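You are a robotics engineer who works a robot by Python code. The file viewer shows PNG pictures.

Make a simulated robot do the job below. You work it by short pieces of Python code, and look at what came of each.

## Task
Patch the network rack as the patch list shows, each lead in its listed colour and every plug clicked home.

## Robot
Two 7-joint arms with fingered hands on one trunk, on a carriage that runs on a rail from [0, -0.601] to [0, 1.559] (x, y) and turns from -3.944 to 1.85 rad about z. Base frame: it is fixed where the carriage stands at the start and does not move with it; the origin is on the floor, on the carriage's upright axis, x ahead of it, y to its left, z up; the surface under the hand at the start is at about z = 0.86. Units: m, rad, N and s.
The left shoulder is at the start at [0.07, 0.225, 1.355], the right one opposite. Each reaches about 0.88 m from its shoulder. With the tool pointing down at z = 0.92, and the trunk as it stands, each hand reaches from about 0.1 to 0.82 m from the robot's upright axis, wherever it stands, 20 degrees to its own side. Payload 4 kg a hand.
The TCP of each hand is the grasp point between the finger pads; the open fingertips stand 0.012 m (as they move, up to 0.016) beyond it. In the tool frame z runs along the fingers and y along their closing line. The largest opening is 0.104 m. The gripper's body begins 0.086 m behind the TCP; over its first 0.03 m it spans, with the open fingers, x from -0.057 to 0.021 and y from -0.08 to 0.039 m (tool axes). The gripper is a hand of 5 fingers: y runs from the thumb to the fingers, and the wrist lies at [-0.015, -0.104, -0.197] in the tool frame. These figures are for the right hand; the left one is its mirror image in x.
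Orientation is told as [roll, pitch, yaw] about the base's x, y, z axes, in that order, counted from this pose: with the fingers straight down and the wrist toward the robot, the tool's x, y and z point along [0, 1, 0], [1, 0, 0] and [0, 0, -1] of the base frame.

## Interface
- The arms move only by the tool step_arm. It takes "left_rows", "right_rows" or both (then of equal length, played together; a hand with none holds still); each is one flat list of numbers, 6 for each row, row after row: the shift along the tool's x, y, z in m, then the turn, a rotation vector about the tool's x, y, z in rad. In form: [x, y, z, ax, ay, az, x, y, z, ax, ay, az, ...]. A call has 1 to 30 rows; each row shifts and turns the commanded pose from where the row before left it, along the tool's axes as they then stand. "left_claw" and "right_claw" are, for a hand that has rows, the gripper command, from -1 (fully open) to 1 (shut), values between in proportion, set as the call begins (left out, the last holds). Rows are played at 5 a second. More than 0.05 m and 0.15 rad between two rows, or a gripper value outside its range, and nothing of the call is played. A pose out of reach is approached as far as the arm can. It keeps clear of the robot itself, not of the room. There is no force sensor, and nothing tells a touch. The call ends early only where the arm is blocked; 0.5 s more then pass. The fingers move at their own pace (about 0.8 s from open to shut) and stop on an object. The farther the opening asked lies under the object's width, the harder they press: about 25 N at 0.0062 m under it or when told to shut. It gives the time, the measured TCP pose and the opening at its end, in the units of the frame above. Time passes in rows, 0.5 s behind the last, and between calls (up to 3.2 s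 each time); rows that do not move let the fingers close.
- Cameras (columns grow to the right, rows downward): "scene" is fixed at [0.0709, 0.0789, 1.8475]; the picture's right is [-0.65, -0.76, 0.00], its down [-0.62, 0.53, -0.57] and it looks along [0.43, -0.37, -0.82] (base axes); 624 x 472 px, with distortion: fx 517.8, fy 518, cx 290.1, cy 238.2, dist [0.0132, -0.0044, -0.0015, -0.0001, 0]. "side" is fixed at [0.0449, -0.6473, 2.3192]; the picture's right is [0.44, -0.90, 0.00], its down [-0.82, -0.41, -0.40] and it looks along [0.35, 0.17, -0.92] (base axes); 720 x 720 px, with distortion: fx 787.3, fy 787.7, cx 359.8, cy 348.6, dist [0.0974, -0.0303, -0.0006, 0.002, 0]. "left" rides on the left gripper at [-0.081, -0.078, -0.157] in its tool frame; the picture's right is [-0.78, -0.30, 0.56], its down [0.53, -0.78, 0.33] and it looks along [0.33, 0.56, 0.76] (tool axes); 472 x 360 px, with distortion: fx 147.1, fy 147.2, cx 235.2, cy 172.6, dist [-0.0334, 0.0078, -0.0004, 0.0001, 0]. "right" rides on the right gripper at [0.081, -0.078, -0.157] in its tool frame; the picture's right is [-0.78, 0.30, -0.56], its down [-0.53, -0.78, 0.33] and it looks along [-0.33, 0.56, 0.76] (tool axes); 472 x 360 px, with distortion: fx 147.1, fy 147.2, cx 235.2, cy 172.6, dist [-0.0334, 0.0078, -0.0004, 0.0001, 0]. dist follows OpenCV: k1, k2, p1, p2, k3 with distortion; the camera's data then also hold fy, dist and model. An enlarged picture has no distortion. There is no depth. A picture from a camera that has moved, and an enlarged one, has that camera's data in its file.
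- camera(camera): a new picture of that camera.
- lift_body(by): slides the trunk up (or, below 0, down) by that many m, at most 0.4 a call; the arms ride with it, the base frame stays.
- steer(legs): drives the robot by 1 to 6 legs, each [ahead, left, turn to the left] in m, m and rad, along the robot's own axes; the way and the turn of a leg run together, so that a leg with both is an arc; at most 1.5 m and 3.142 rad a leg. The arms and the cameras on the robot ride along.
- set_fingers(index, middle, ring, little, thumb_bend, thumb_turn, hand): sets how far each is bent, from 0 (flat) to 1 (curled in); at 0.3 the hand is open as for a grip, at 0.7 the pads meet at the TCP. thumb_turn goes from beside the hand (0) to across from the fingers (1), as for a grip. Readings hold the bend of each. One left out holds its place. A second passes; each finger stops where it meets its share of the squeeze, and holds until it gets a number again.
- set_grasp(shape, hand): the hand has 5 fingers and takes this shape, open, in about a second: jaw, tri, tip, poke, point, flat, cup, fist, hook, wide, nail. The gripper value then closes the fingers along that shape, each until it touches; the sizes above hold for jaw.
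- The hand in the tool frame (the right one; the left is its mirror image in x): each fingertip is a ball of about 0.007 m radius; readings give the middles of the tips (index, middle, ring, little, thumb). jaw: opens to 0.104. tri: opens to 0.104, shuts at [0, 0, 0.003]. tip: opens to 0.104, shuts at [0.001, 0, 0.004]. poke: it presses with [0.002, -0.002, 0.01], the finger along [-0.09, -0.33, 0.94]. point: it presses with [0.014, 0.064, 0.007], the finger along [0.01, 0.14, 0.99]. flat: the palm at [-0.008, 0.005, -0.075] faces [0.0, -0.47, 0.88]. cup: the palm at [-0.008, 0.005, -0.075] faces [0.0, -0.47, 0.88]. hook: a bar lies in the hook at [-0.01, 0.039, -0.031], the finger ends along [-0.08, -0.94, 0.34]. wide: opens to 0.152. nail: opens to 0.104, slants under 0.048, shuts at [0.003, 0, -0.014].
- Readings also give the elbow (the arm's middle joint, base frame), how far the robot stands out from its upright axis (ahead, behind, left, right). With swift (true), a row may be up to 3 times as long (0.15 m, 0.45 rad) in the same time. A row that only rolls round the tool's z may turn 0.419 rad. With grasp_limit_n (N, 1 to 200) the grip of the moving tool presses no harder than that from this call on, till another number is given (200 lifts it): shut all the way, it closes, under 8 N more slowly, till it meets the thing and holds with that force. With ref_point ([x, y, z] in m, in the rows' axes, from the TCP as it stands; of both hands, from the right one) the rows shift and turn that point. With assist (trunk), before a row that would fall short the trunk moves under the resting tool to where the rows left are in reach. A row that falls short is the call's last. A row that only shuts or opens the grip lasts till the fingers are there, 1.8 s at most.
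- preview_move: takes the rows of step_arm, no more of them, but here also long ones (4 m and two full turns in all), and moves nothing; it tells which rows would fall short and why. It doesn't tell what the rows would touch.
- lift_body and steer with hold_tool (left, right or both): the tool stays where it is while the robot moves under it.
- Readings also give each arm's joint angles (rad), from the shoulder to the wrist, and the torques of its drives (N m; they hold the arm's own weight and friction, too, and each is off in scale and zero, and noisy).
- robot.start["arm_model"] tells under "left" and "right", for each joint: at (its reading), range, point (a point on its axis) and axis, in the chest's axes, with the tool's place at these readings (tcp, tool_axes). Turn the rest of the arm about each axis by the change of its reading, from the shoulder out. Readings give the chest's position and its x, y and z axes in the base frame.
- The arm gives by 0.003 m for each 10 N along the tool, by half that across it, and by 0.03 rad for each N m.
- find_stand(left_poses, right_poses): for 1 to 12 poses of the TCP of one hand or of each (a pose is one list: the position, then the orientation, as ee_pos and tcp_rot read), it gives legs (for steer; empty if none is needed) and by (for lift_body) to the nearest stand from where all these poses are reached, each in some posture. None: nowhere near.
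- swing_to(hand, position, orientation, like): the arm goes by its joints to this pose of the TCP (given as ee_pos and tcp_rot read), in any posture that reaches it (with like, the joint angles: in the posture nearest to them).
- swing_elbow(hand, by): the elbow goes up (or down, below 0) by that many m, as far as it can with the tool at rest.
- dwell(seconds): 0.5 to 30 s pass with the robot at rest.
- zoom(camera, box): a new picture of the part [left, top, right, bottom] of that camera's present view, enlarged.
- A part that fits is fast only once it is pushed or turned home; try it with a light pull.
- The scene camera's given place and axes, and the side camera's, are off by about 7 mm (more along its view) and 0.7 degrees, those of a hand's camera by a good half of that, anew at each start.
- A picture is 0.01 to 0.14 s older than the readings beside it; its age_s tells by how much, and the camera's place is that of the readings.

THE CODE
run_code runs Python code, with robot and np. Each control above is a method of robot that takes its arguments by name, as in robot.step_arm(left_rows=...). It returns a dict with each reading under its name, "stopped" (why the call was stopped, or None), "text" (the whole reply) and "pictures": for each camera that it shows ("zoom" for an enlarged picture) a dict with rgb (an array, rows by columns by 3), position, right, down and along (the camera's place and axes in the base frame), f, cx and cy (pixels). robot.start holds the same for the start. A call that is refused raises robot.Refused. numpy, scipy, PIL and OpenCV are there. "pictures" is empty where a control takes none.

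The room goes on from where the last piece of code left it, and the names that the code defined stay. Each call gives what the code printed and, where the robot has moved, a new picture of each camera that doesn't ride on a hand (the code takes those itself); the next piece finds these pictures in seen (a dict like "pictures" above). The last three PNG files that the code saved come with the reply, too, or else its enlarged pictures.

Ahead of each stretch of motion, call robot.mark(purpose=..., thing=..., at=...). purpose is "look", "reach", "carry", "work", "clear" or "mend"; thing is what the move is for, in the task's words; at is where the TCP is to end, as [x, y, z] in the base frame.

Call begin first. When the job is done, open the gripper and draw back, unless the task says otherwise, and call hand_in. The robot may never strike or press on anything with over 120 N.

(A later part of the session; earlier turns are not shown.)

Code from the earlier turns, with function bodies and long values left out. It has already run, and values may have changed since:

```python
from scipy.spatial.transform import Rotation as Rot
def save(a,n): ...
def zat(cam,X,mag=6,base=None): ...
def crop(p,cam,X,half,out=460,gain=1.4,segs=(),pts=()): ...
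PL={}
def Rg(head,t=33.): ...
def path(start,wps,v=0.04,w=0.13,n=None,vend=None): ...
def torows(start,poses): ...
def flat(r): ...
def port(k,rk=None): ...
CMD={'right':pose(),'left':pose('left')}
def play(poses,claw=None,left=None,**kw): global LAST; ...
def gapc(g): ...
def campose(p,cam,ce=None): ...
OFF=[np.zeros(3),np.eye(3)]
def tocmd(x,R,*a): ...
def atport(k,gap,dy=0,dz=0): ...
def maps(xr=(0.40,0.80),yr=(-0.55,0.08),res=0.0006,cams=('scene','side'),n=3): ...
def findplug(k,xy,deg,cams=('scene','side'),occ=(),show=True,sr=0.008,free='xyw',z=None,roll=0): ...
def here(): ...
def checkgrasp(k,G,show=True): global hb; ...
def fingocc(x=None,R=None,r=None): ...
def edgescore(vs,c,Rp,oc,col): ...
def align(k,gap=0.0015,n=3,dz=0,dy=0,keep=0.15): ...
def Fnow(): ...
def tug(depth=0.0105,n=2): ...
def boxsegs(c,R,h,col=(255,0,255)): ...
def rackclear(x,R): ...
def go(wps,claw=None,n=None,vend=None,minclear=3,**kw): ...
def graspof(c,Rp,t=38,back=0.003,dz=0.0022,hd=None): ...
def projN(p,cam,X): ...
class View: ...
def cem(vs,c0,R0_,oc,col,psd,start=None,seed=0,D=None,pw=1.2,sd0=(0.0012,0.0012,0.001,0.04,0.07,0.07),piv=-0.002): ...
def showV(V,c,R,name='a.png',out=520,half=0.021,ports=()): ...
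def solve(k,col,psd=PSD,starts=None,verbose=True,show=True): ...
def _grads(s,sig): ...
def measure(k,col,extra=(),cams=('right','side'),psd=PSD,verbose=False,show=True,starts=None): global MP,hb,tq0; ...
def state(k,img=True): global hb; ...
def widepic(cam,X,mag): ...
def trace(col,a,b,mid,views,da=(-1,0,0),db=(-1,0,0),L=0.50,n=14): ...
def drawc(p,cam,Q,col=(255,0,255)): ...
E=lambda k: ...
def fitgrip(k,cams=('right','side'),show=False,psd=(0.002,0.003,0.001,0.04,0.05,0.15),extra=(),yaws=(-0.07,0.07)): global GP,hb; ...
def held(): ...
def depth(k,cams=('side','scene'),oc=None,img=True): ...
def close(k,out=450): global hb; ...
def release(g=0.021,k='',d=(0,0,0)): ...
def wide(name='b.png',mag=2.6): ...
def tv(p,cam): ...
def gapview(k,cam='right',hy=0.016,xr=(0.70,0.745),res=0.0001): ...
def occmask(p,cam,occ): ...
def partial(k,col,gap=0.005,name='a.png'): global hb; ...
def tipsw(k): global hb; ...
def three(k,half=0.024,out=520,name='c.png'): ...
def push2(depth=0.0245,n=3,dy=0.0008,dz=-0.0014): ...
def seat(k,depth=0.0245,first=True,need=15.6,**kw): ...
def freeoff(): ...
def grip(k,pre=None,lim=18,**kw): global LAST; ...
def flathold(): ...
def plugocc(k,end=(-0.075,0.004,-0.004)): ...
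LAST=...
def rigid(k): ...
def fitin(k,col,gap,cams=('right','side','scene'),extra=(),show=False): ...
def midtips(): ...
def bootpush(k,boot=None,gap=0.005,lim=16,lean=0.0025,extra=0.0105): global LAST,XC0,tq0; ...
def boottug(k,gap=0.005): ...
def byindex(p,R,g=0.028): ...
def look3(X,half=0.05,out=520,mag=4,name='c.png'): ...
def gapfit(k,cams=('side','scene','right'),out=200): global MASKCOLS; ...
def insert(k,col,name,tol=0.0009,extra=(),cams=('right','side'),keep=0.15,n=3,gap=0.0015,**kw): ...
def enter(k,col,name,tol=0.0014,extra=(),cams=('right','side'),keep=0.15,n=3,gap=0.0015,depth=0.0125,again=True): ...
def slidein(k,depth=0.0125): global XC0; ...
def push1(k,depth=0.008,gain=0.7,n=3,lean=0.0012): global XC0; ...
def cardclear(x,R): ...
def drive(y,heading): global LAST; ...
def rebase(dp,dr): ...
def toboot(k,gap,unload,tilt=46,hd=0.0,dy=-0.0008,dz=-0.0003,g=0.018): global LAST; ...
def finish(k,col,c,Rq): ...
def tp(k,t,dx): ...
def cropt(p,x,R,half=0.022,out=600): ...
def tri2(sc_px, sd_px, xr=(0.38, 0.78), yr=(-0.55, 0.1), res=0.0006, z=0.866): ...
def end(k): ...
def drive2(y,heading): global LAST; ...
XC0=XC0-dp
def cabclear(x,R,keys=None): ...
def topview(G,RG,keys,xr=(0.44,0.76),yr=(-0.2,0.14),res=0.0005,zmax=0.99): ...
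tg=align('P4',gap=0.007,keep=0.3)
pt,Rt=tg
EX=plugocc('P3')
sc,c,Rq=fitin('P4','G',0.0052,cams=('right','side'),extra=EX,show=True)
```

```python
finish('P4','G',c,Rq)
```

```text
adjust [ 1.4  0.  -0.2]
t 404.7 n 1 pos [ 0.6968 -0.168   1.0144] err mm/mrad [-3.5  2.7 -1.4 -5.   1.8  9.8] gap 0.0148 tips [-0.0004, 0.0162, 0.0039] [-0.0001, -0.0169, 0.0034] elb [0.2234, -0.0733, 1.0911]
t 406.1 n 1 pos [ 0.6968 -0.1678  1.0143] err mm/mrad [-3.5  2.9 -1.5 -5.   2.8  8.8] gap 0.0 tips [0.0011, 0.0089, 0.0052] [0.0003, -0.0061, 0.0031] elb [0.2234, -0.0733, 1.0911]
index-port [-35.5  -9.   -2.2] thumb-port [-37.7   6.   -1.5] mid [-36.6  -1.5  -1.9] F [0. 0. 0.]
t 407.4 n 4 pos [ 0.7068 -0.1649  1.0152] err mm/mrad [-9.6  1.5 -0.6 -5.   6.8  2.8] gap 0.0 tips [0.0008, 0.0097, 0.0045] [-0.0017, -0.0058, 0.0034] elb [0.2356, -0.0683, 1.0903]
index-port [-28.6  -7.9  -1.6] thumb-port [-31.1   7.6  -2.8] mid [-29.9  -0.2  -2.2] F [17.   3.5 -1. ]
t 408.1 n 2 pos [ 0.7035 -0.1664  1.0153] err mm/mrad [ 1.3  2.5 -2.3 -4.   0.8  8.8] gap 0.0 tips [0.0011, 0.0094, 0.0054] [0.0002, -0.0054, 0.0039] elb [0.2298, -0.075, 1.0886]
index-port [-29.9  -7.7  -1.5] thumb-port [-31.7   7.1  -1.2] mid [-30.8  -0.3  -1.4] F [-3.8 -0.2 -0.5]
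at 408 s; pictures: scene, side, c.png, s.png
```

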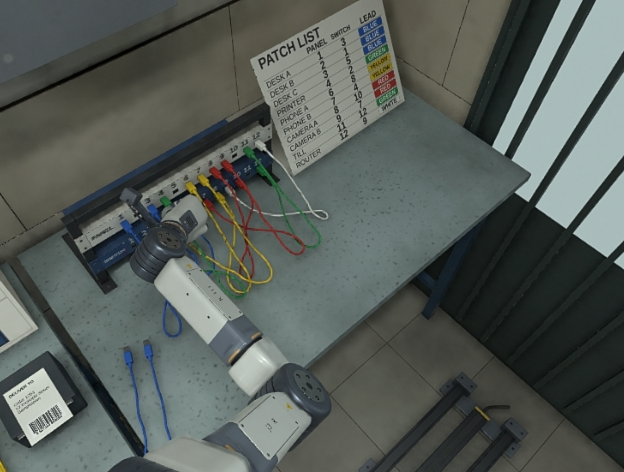

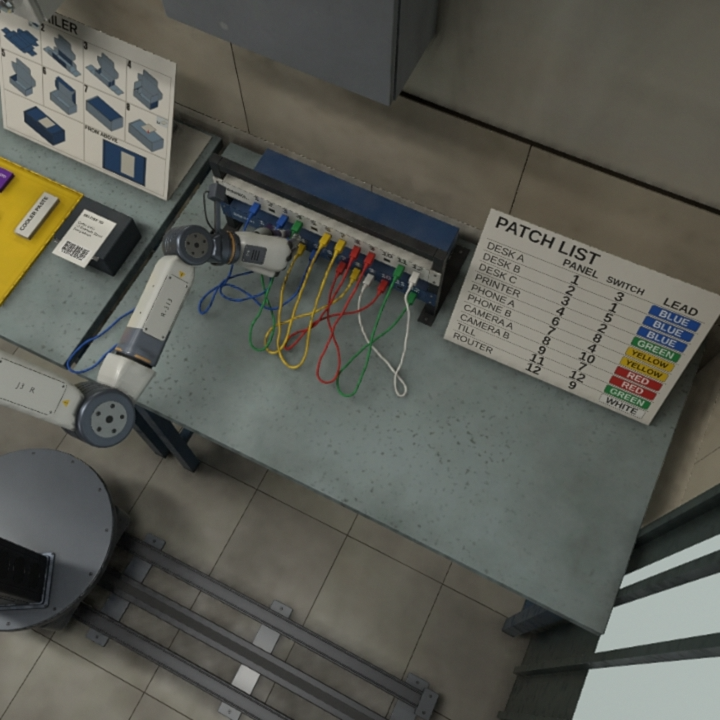

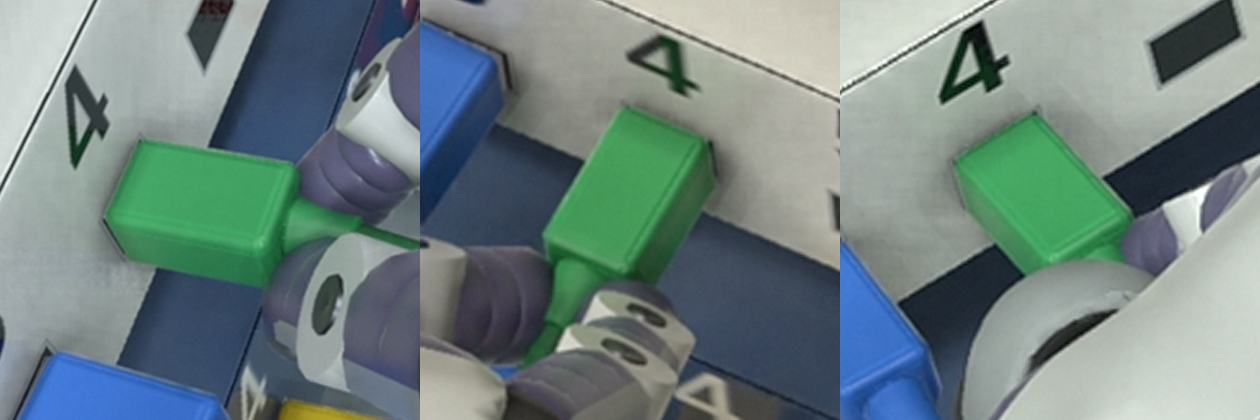

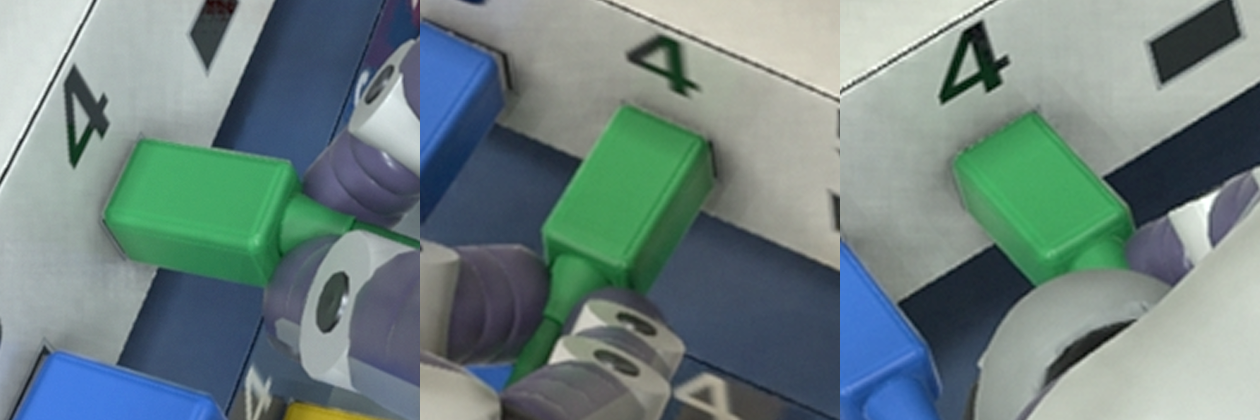

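```python
MASKCOLS=''
ims=[findplug('B2',(0.5451,0.0264),-20.3,cams=('scene',),show=False),findplug('B1',(0.5589,0.064),-20.3,cams=('scene',),show=False)]
maps((0.30,0.78),(-0.25,0.20),0.0007)
c,Rp=PL['B2']; G,RG=graspof(c,Rp,t=38,back=0.0055,dz=0.0016)
save(topview(G,RG,['blueC','blueB'],xr=(0.36,0.72),yr=(-0.15,0.22),res=0.0006),'a.png')
```

```text
B2 score 0.87 [0.545  0.0265 0.8658] rpy [  0.    0.  -20.2] [78] 0.063
B1 score 0.86 [0.559  0.0641 0.8658] rpy [  0.    0.  -20.3] [80] 0.044
at 408 s; pictures: m_scene.png, m_side.png, a.png
```

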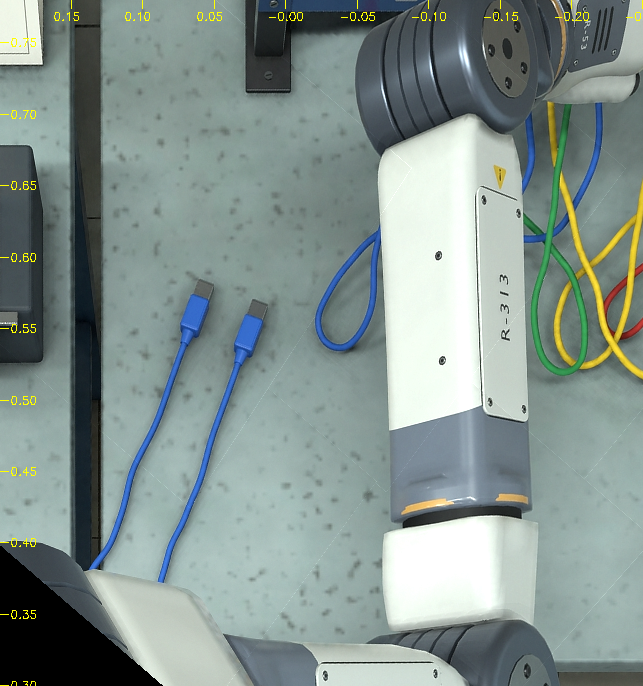

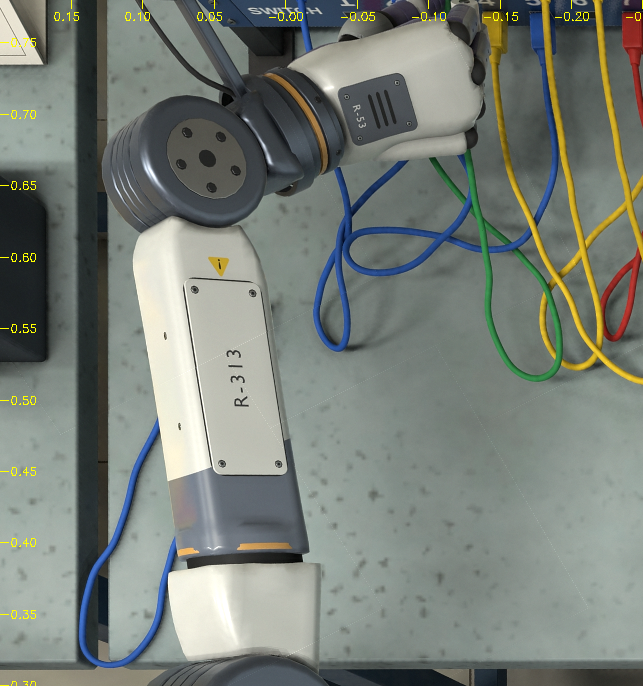

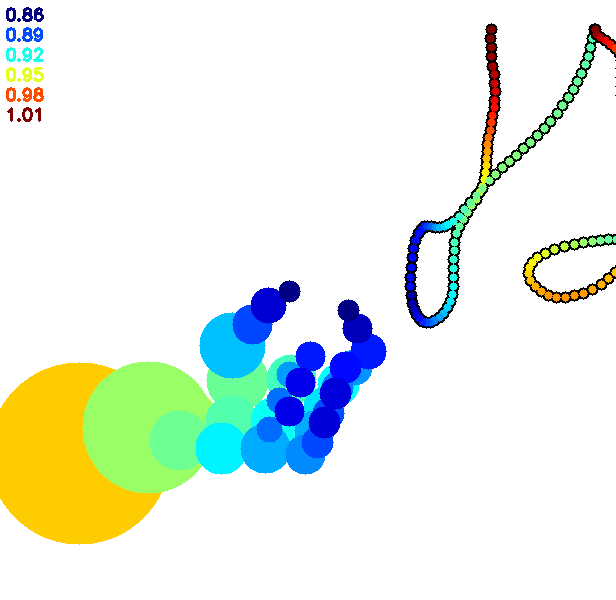

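```python
release(0.016,'in panel port 4',d=(0.0015,0,0))
OFF[0]=np.array([-0.0005,0.0012,0.0012]); OFF[1]=Rot.from_rotvec([-0.002,-0.002,0.005]).as_matrix()
x,R=here(); robot.mark(purpose='reach',thing='blue lead plug',at=G.tolist())
wps=[(x+[-0.016,0,0.028],Rg(0,47),0.02),(np.array([0.61,-0.085,1.06]),Rg(-0.1,42)),(np.array([0.548,0.018,0.96]),Rg(-0.3,38),0.035),(G+[-0.002,0.001,0.025],RG,0.025),(G,RG,0.011)]
ps=path(CMD['right'],[tocmd(*w) for w in wps]); print(len(ps),min(rackclear(*p) for p in ps),[min(v[0] for v in cabclear(*p,['blueC','blueB']).values()) for p in ps])
pv=robot.preview_move(right_rows=flat(torows(CMD['right'],ps)))['text']; print(pv[:400])
save(np.zeros((8,8,3),np.uint8),'z.png')
```

```text
t 408.7 n 1 pos [ 0.7031 -0.1677  1.0161] err mm/mrad [-0.6  1.2 -1.5 -4.   0.8  8.8] gap 0.0119 tips [0.0009, 0.0137, 0.0039] [-0.0003, -0.0122, 0.0031] elb [0.2253, -0.0738, 1.0918]
16 (29.3, 0) [11, 26, 40, 60, 64, 75, 73, 71, 64, 55, 49, 40, 33, 29, 25, 23]
every row is in reach
right fingertips at the last pose, as now bent (base frame): [[0.533, 0.014, 0.865], [0.501, 0.046, 0.901], [0.484, 0.055, 0.899], [0.473, 0.059, 0.896], [0.542, 0.041, 0.865]]
at 409 s; pictures: scene, side, z.png
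```

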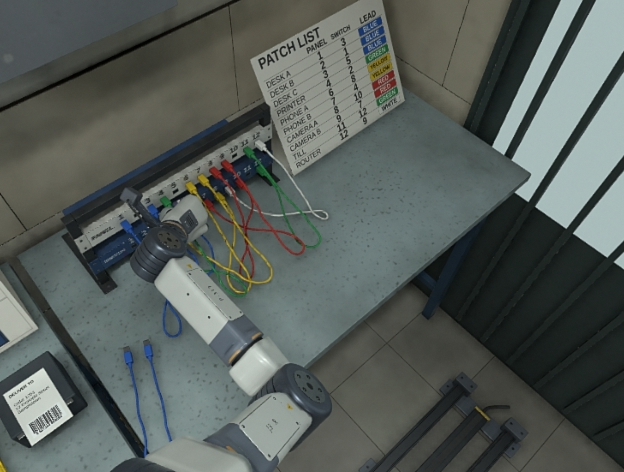

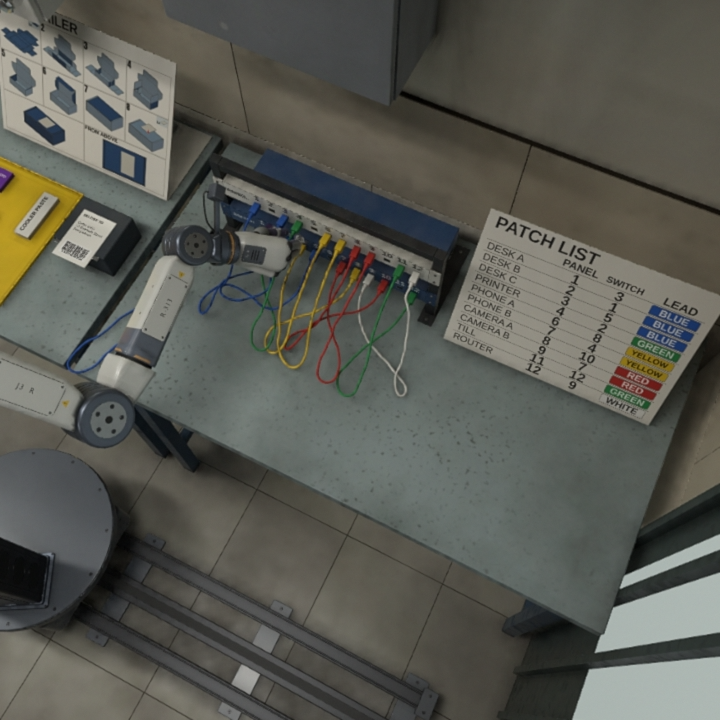

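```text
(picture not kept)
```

```python
play(ps,claw=gapc(0.024))
x,R=checkgrasp('B2',G)
```

```text
t 412.5 n 16 pos [0.5333 0.0292 0.8709] err mm/mrad [-4.2  1.4  1.9 -7.5 -8.2  4.4] gap 0.026 tips [0.0009, 0.0184, 0.0042] [0.0021, -0.0201, 0.003] elb [0.1524, 0.0472, 1.0262]
locate n 29 / 29 pe [ 0.6 -0.1 -0.1 -0.7  0.  -0.5] med px 0.13
true-cmd mm [-4.5  2.2  2.2] mrad [-7.8 -7.7  7. ]
true-target mm [-4.  1.  1.]
at 413 s; pictures: scene, side, a.png
```

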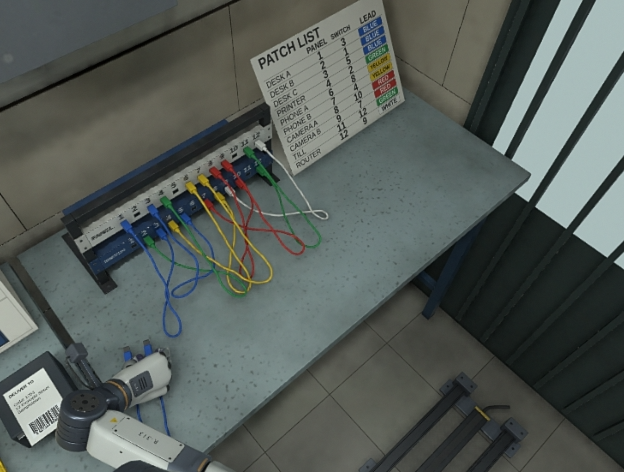

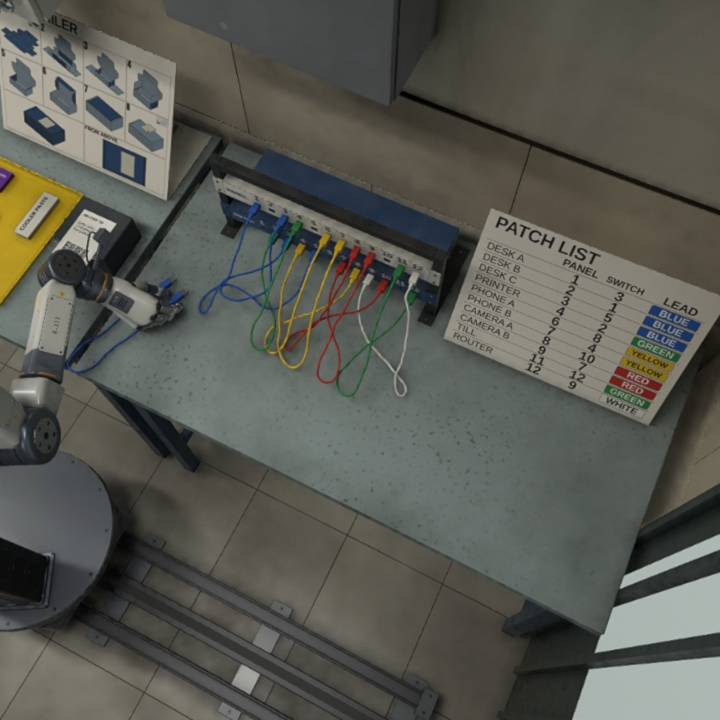

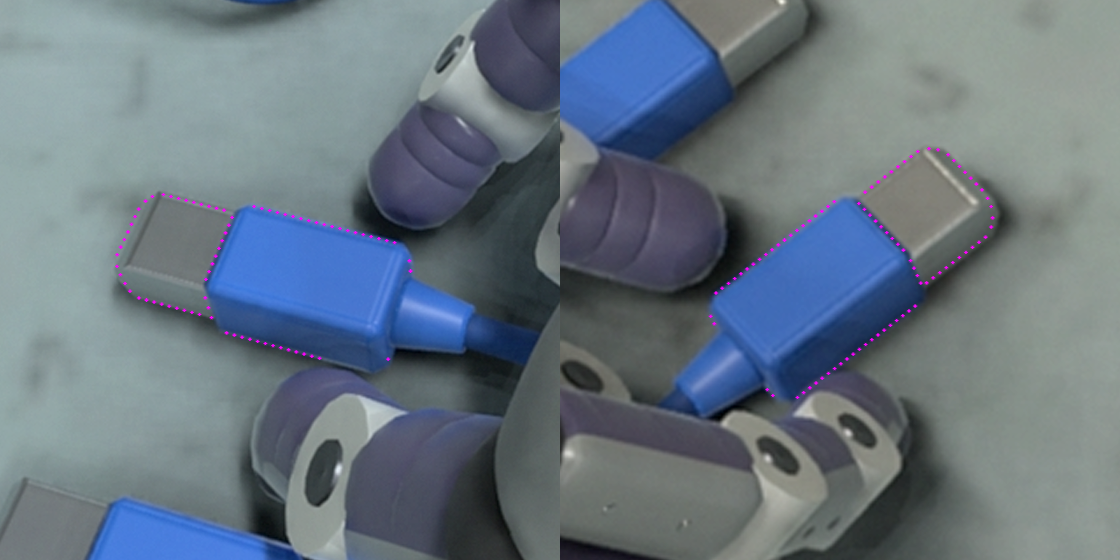

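```python
u=PL['B2'][1][:,0]
x,R=grip('B2',pre=0.0042*u+[0,0,-0.0003],lim=18,show=True); print(LAST['right_bend'])
maps((0.42,0.78),(-0.30,0.15),0.0006)
```

```text
t 413.3 n 1 pos [0.5385 0.027  0.8698] err mm/mrad [-2.9  0.7  1.1 -5.8 -3.6  5.4] gap 0.0215 tips [0.0003, 0.0139, 0.0024] [0.0027, -0.0149, 0.0029] elb [0.1558, 0.0445, 1.0254]
t 414.2 n 1 pos [0.5394 0.0276 0.8702] err mm/mrad [-2.   1.3  1.5 -7.5 -8.3  7.4] gap 0.017 tips [0.0006, 0.0104, 0.0018] [0.0014, -0.0122, 0.0016] elb [0.1576, 0.0436, 1.0261]
settled 0.017 [0.0006, 0.0104, 0.0018] [0.0014, -0.0122, 0.0016]
locate n 32 / 32 pe [ 1.2  1.5 -0.7  2.  -0.3 -1.1] med px 0.08
grip score 2.47 plug [0.5497 0.0242 0.8658] rpy [  0.8   1.6 -19.7] in tool [ 0.0068 -0.0008  0.0103] yaw vs hand 0.3
[0.69, 1.0, 1.0, 1.0, 0.64, 1.0]
at 415 s; pictures: scene, side, g.png, m_scene.png, m_side.png
```

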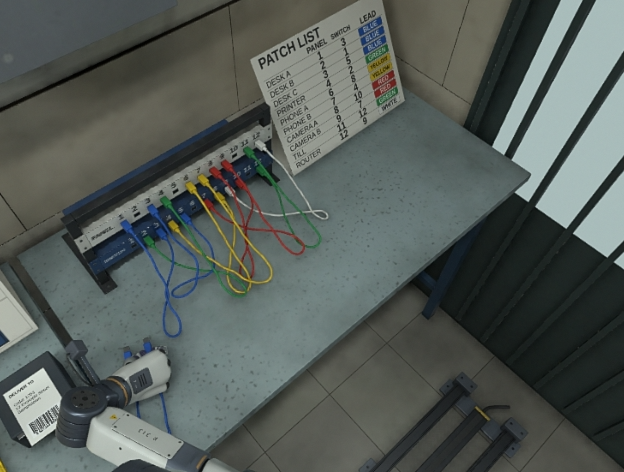

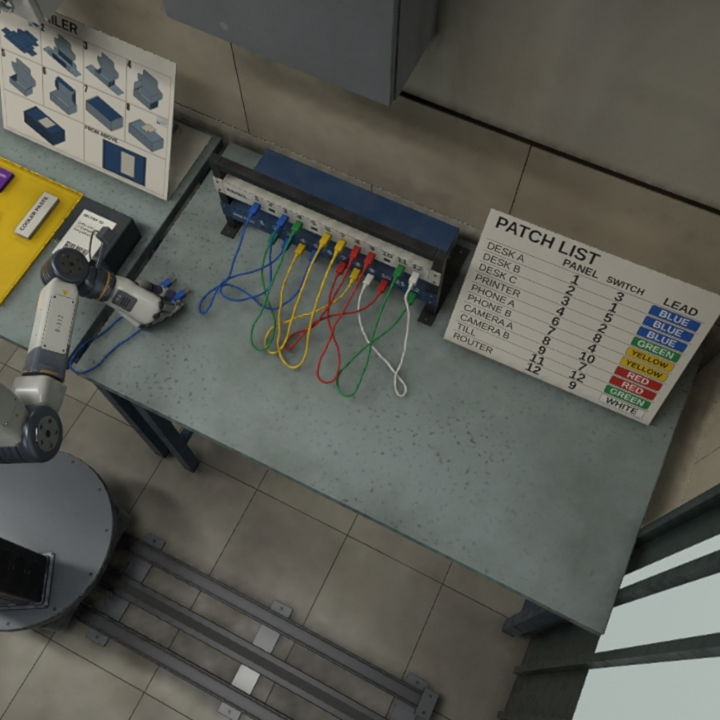

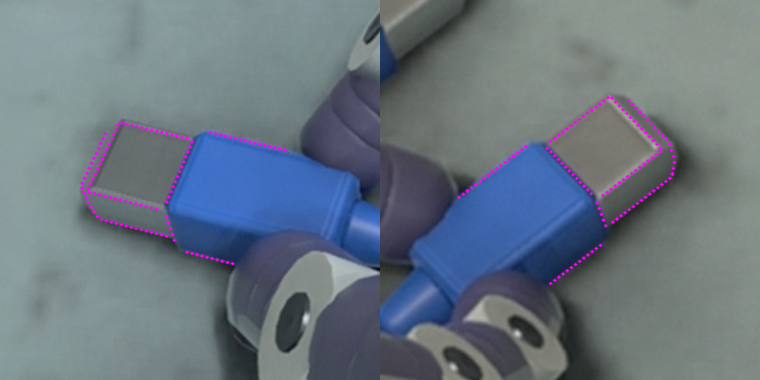

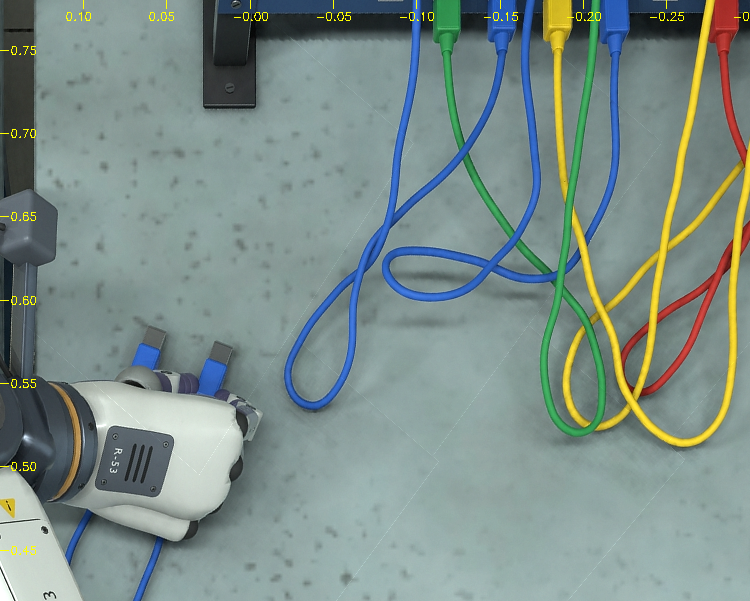

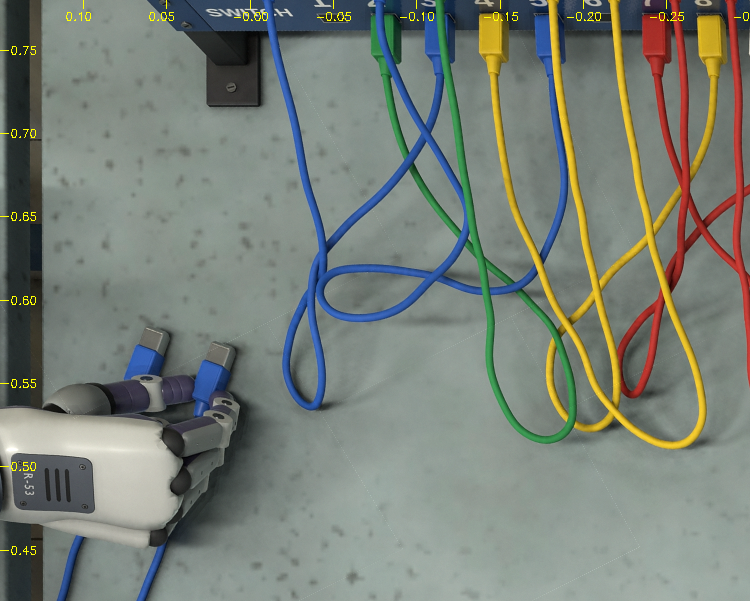

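```python
b=cropt(GP['vs'][0][0],GP['x'],GP['R']); X=np.array([0.543,0.027,0.868]); ims=[b]
for cam in('side','scene'):
    q=zat(cam,X); Rc,t=campose(q,cam); ims.append(crop(q,cam,X,0.026*q['f']/((X-t)@Rc[:,2]),600))
save(np.hstack(ims),'a.png')
T=np.array(LAST['right_fingertips']); x,R=GP['x'],GP['R']; print(T); print((x+T@R.T)); print('tips in plug frame',(x+T[[0,4]]@R.T-GP['c'])@GP['Rp']); print(LAST['right_joint torques'])
```

```text
[[ 0.0006  0.0104  0.0018]
 [-0.0078 -0.0035 -0.0592]
 [-0.0246 -0.0051 -0.0649]
 [-0.0368 -0.0056 -0.0703]
 [ 0.0014 -0.0122  0.0016]]
[[0.5364 0.0172 0.8686]
 [0.4994 0.0456 0.9111]
 [0.4843 0.0528 0.9052]
 [0.4723 0.0577 0.9018]
 [0.5446 0.0383 0.8692]]
tips in plug frame [[-0.0102 -0.0111  0.0027]
 [-0.0096  0.0115  0.003 ]]
[1.85, 5.16, 1.88, 4.29, 0.43, -0.45, -0.17]
at 415 s; pictures: a.png
```

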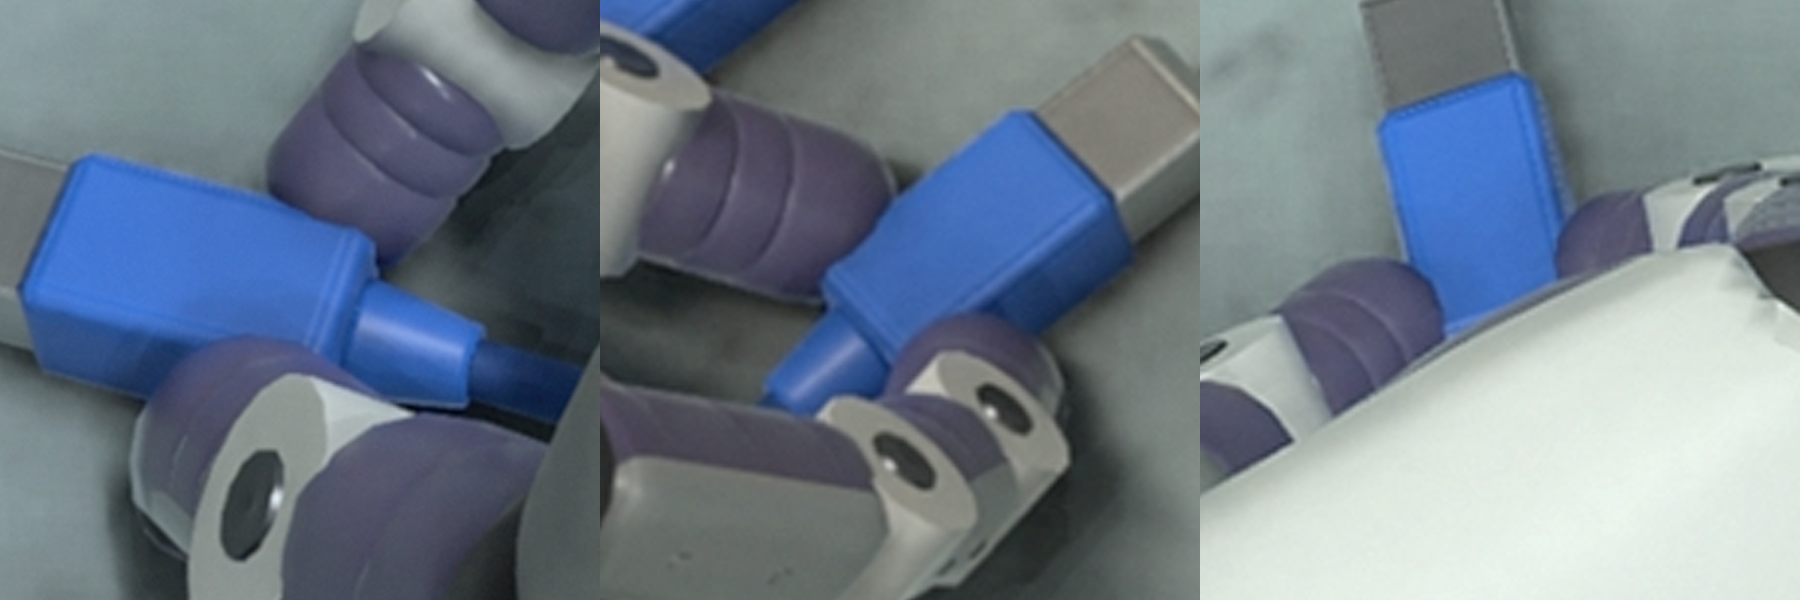

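```python
GP['c']=GP['c']; flathold()
OFF[0]=np.array([-0.0015,0.0015,-0.0005]); OFF[1]=Rot.from_rotvec([-0.004,-0.003,0.006]).as_matrix()
x,R=here(); tg=atport('S1',0.009); print(tg[0],np.degrees(Rot.from_matrix(tg[1]@Rg(0,38).T).as_rotvec()))
robot.mark(purpose='carry',thing='blue lead plug to switch port 1',at=tg[0].tolist())
wps=[(x+[0.004,0,0.035],R,0.018),(np.array([0.60,0.008,0.955]),Rg(-0.15,38),0.028),(np.array([0.668,-0.022,0.946]),Rg(-0.02,38.5),0.022)]
ps=path(CMD['right'],[tocmd(*w) for w in wps]); print(len(ps),min(rackclear(*p) for p in ps),[min(v[0] for v in cabclear(*p,['blueC','blueB']).values()) for p in ps])
go(wps); print(LAST['right_bend'])
MASKCOLS='G'
e=measure('S1','B',cams=('right','side'),psd=(0.003,0.002,0.003,0.04,0.12,0.12),show=False); showV(MP['V'],MP['c'],MP['Rp'],out=420); wide()
print('in tool',MP['R'].T@(MP['c']-MP['x']),MP['sc'])
```

```text
[ 0.6925 -0.0757  0.9327] [-0.1586  1.3033 -0.1876]
10 (59.0, 0) [24, 29, 38, 41, 40, 37, 26, 12, 4, 6]
t 417.2 n 10 pos [ 0.6666 -0.0227  0.9438] err mm/mrad [-2.9  0.8 -2.7 -4.9  2.   7.8] gap 0.0157 tips [0.0008, 0.0114, 0.0036] [0.0024, -0.0131, 0.0023] elb [0.2296, -0.0167, 1.054]
[0.67, 1.0, 1.0, 1.0, 0.64, 1.0]
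locate n 65 / 65 pe [ 0.2 -0.1 -1.3  0.1 -0.3  0.3] med px 0.15
true-cmd mm [-2.7  2.1 -3.4] mrad [-6.2  3.1  6.6]
  score 3.201 nose [-34.26  53.81  10.08] rpy [ 1.  -0.5 -1.3] slip [ 0.1  0.2 -0.8] [ 0.9  0.9 -0.4]
  score 3.201 nose [-34.26  53.81  10.09] rpy [ 1.  -0.5 -1.3] slip [ 0.1  0.2 -0.8] [ 1.   0.9 -0.4]
  score 3.201 nose [-34.26  53.81  10.09] rpy [ 1.  -0.6 -1.3] slip [ 0.1  0.2 -0.8] [ 1.   0.9 -0.4]
  score 3.200 nose [-34.26  53.8   10.08] rpy [ 1.  -0.5 -1.3] slip [ 0.1  0.2 -0.8] [ 0.9  0.9 -0.4]
in tool [ 0.0064 -0.001   0.011 ] 3.201203023018214
at 417 s; pictures: scene, side, a.png, b.png
```

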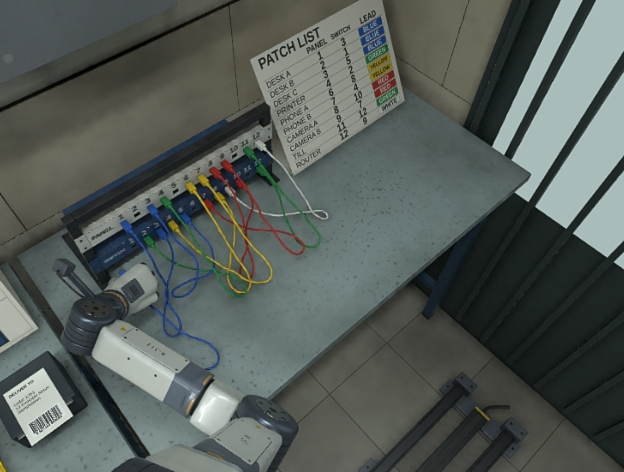

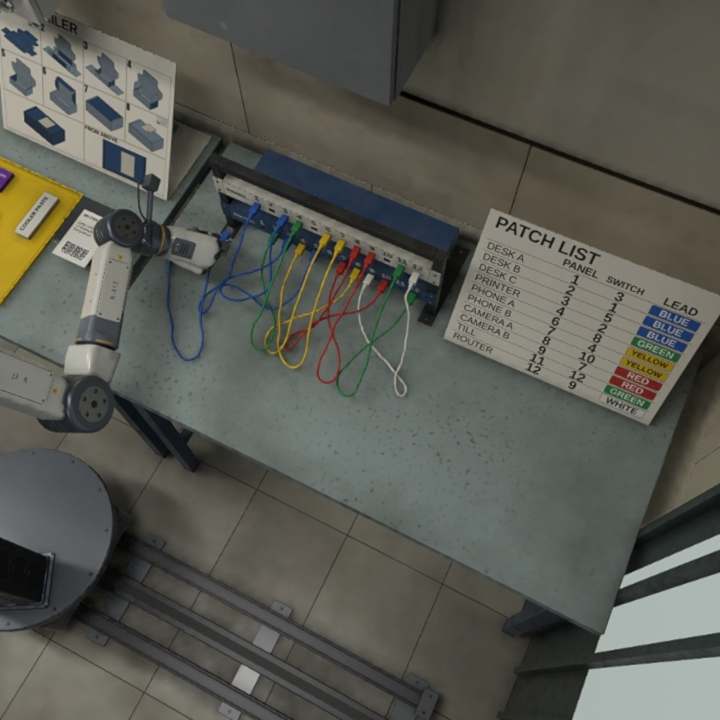

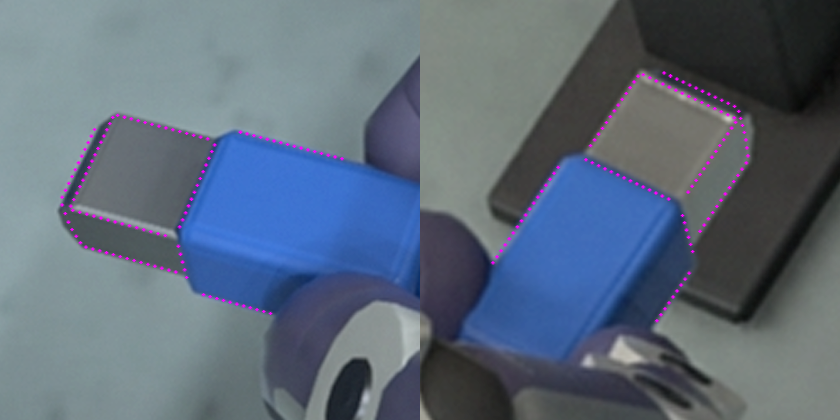

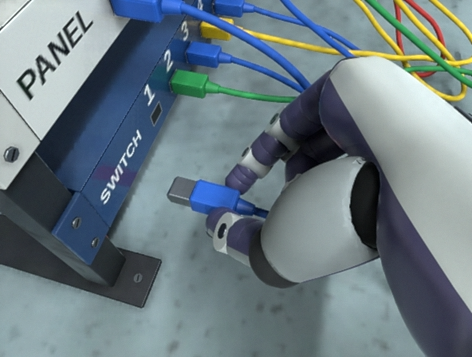

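```python
tg=align('S1',gap=0.008,keep=0.3); pt,Rt=tg
print(pt,np.degrees(Rot.from_matrix(Rt@Rg(0,38).T).as_rotvec()))
OFF[0]=np.array([-0.0025,0.003,-0.0015])
go([(np.array([0.676,-0.058,0.937]),Rt,0.016),(pt,Rt,0.008)],minclear=0)
EX=plugocc('S2')+plugocc('P1',end=(-0.05,-0.02,-0.004))
e=measure('S1','B',extra=EX,show=False); showV(MP['V'],MP['c'],MP['Rp'],ports=['S1'],out=420); wide()
```

```text
[ 0.6933 -0.0757  0.9333] [-0.8056  0.215  -0.2249]
t 419.1 n 7 pos [ 0.6946 -0.0772  0.9332] err mm/mrad [-1.2  1.5 -1.6 -2.2  1.6  1.3] gap 0.0156 tips [0.0008, 0.0114, 0.0036] [0.001, -0.0129, 0.0016] elb [0.2481, -0.0329, 1.0692]
locate n 42 / 42 pe [ 0.5  0.8 -0.   1.1 -0.2 -1. ] med px 0.16
true-cmd mm [-1.8  2.6 -0.9] mrad [-3.5  1.4  1.6]
  score 2.962 nose [-7.86  0.16  0.17] rpy [-2.   0.3  0.7] slip [-0.5  0.1 -0.2] [-2.4  0.5  1.3]
  score 2.962 nose [-7.86  0.16  0.17] rpy [-2.   0.3  0.7] slip [-0.5  0.1 -0.2] [-2.4  0.6  1.3]
  score 2.958 nose [-7.87  0.16  0.18] rpy [-2.   0.3  0.7] slip [-0.5  0.1 -0.2] [-2.4  0.5  1.4]
  score 2.958 nose [-7.86  0.16  0.18] rpy [-2.   0.3  0.7] slip [-0.5  0.1 -0.2] [-2.4  0.5  1.3]
at 419 s; pictures: scene, side, a.png, b.png
```

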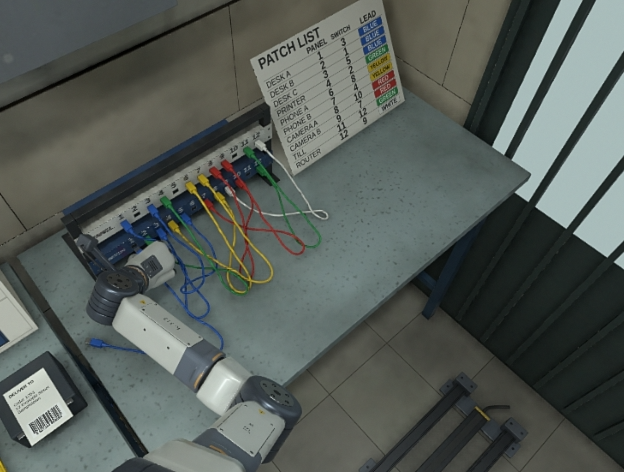

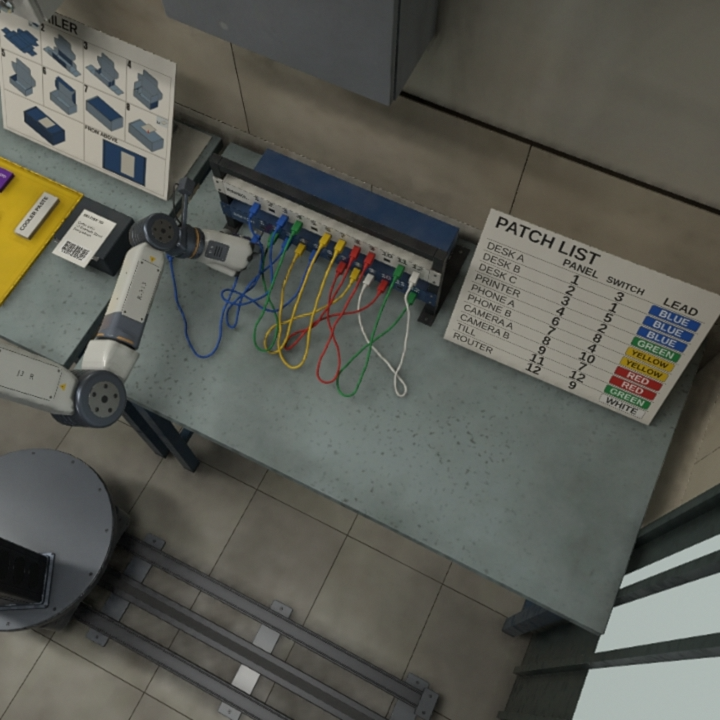

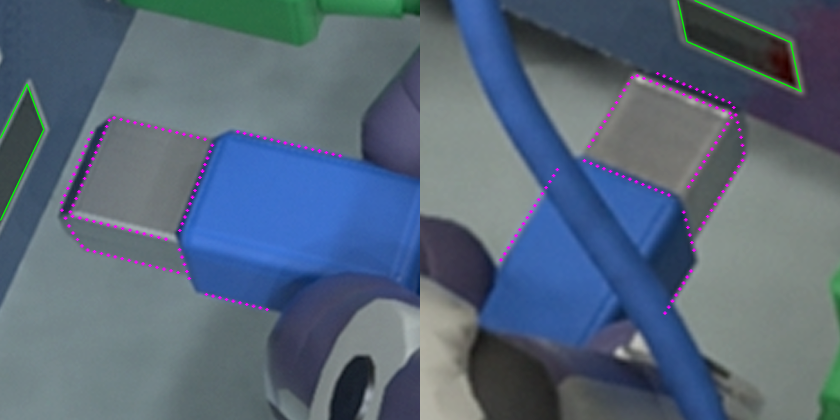

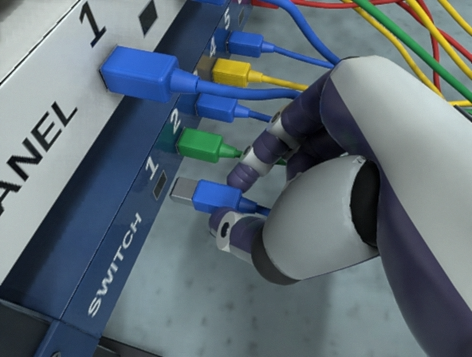

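```python
EX=plugocc('S2')+[(port('P1')+[-0.004,0,0],port('P1')+[-0.021,0,0],0.0098),(port('P1')+[-0.024,0,0],port('P1')+[-0.036,-0.002,0],0.005),(port('P1')+[-0.036,-0.002,0],port('P1')+[-0.058,-0.035,-0.008],0.005)]
enter('S1','B','blue',extra=EX,keep=0.4)
```

```text
t 420.0 n 3 pos [ 0.7014 -0.0767  0.9322] err mm/mrad [-0.7  2.  -2.3 -4.8 -1.6  7.4] gap 0.0156 tips [0.0008, 0.0114, 0.0036] [0.001, -0.0129, 0.0016] elb [0.2531, -0.0394, 1.0695]
locate n 40 / 40 pe [-0.6  0.5  0.7 -1.7  0.6  0.4] med px 0.17
true-cmd mm [-1.6  2.1 -1.3] mrad [-5.4 -3.8  7.1]
  score 2.760 nose [-1.09 -0.36 -0.34] rpy [-1.1 -0.8  0.8] slip [ 0.1 -0.2 -0.5] [-0.2 -0.7  0.2]
  score 2.757 nose [-1.08 -0.36 -0.34] rpy [-1.1 -0.8  0.8] slip [ 0.2 -0.2 -0.5] [-0.2 -0.7  0.2]
t 421.3 n 4 pos [ 0.71   -0.0762  0.9311] err mm/mrad [-5.7  1.2 -2.8 -7.8  0.5  2.4] gap 0.0147 tips [0.0015, 0.0116, 0.0035] [0.0002, -0.01, 0.0018] elb [0.2656, -0.0277, 1.0734]
entered [ 8.3 -0.1 -1.3]
index-port [-24.2 -12.7   2.1] thumb-port [-26.    8.9   2.7] mid [-25.1  -1.9   2.4] F [ 7.7  2.5 -0.7]
at 422 s; pictures: scene, side, a.png, c.png
```

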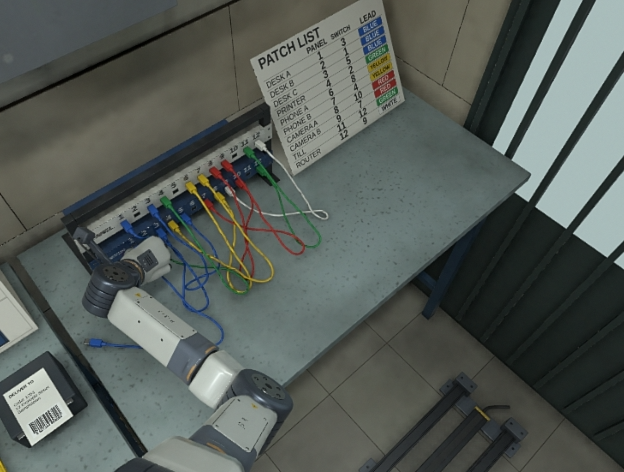

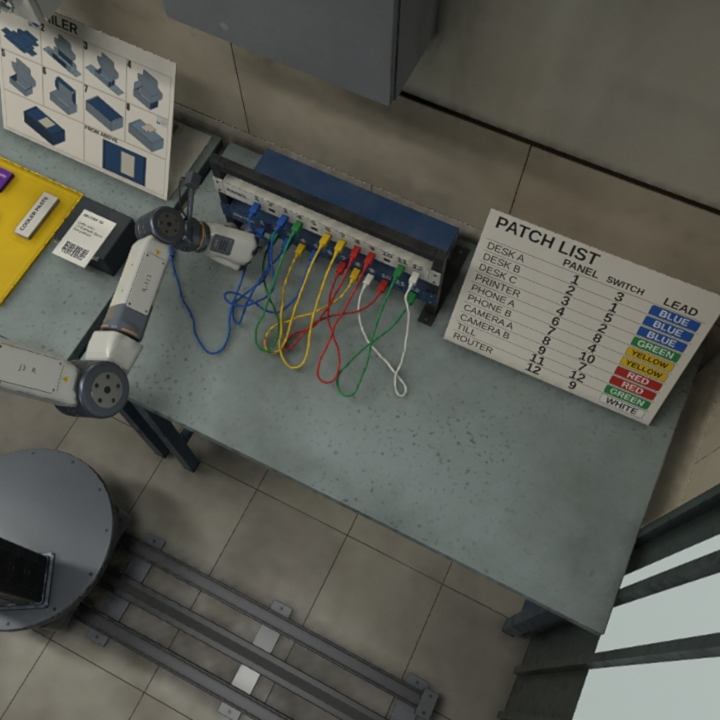

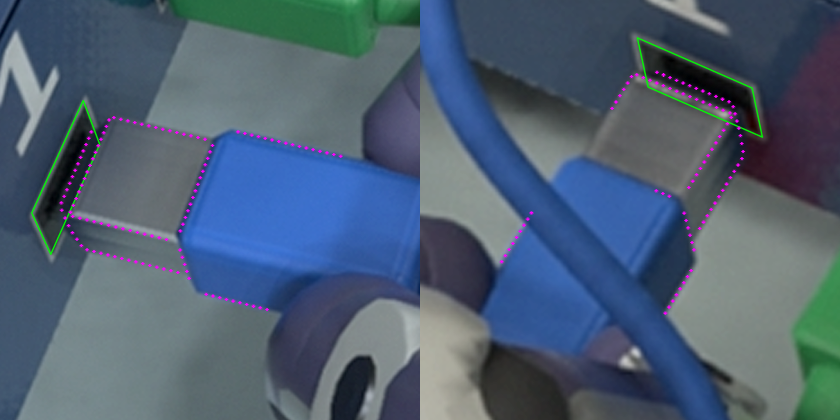

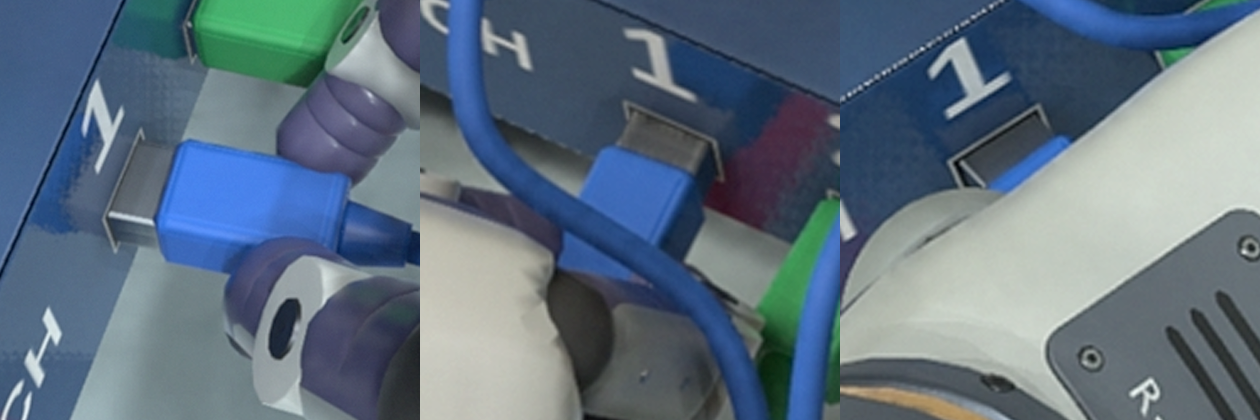

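```python
robot.mark(purpose='work',thing='press blue plug home in switch port 1',at=(port('S1')+[-0.037,0,0.002]).tolist())
toboot('S1',0.0055,unload=XC0+[0.008,0.0005,0.0],tilt=48,dy=-0.0008,dz=0.0008)
three('S1',half=0.028,out=420)
sc,c,Rq=fitin('S1','B',0.0055,cams=('right','side'),extra=EX,show=True)
```

```text
t 422.7 n 3 pos [ 0.7093 -0.0752  0.9335] err mm/mrad [-1.9  2.7 -1.2 -6.8 -3.6  6.3] gap 0.0195 tips [0.0, 0.0167, 0.0035] [-0.0005, -0.0173, 0.0024] elb [0.2626, -0.0329, 1.0728]
t 424.2 n 4 pos [ 0.6957 -0.0764  0.9314] err mm/mrad [-2.6  1.4 -0.3 -4.  -3.2  3.8] gap 0.0188 tips [-0.0001, 0.015, 0.0039] [0.0002, -0.017, 0.003] elb [0.2257, -0.0288, 1.062]
index-port [-39.7 -16.   -0.2] thumb-port [-40.2  16.    0.4] mid [-39.9   0.    0.1] F [-0.6  0.5 -0.3]
score 2.61 gap 5.2 rpy [ 1.  -3.9  1.7] boot-port [-36.6  -1.2  -2.1]
at 424 s; pictures: scene, side, c.png, a.png
```

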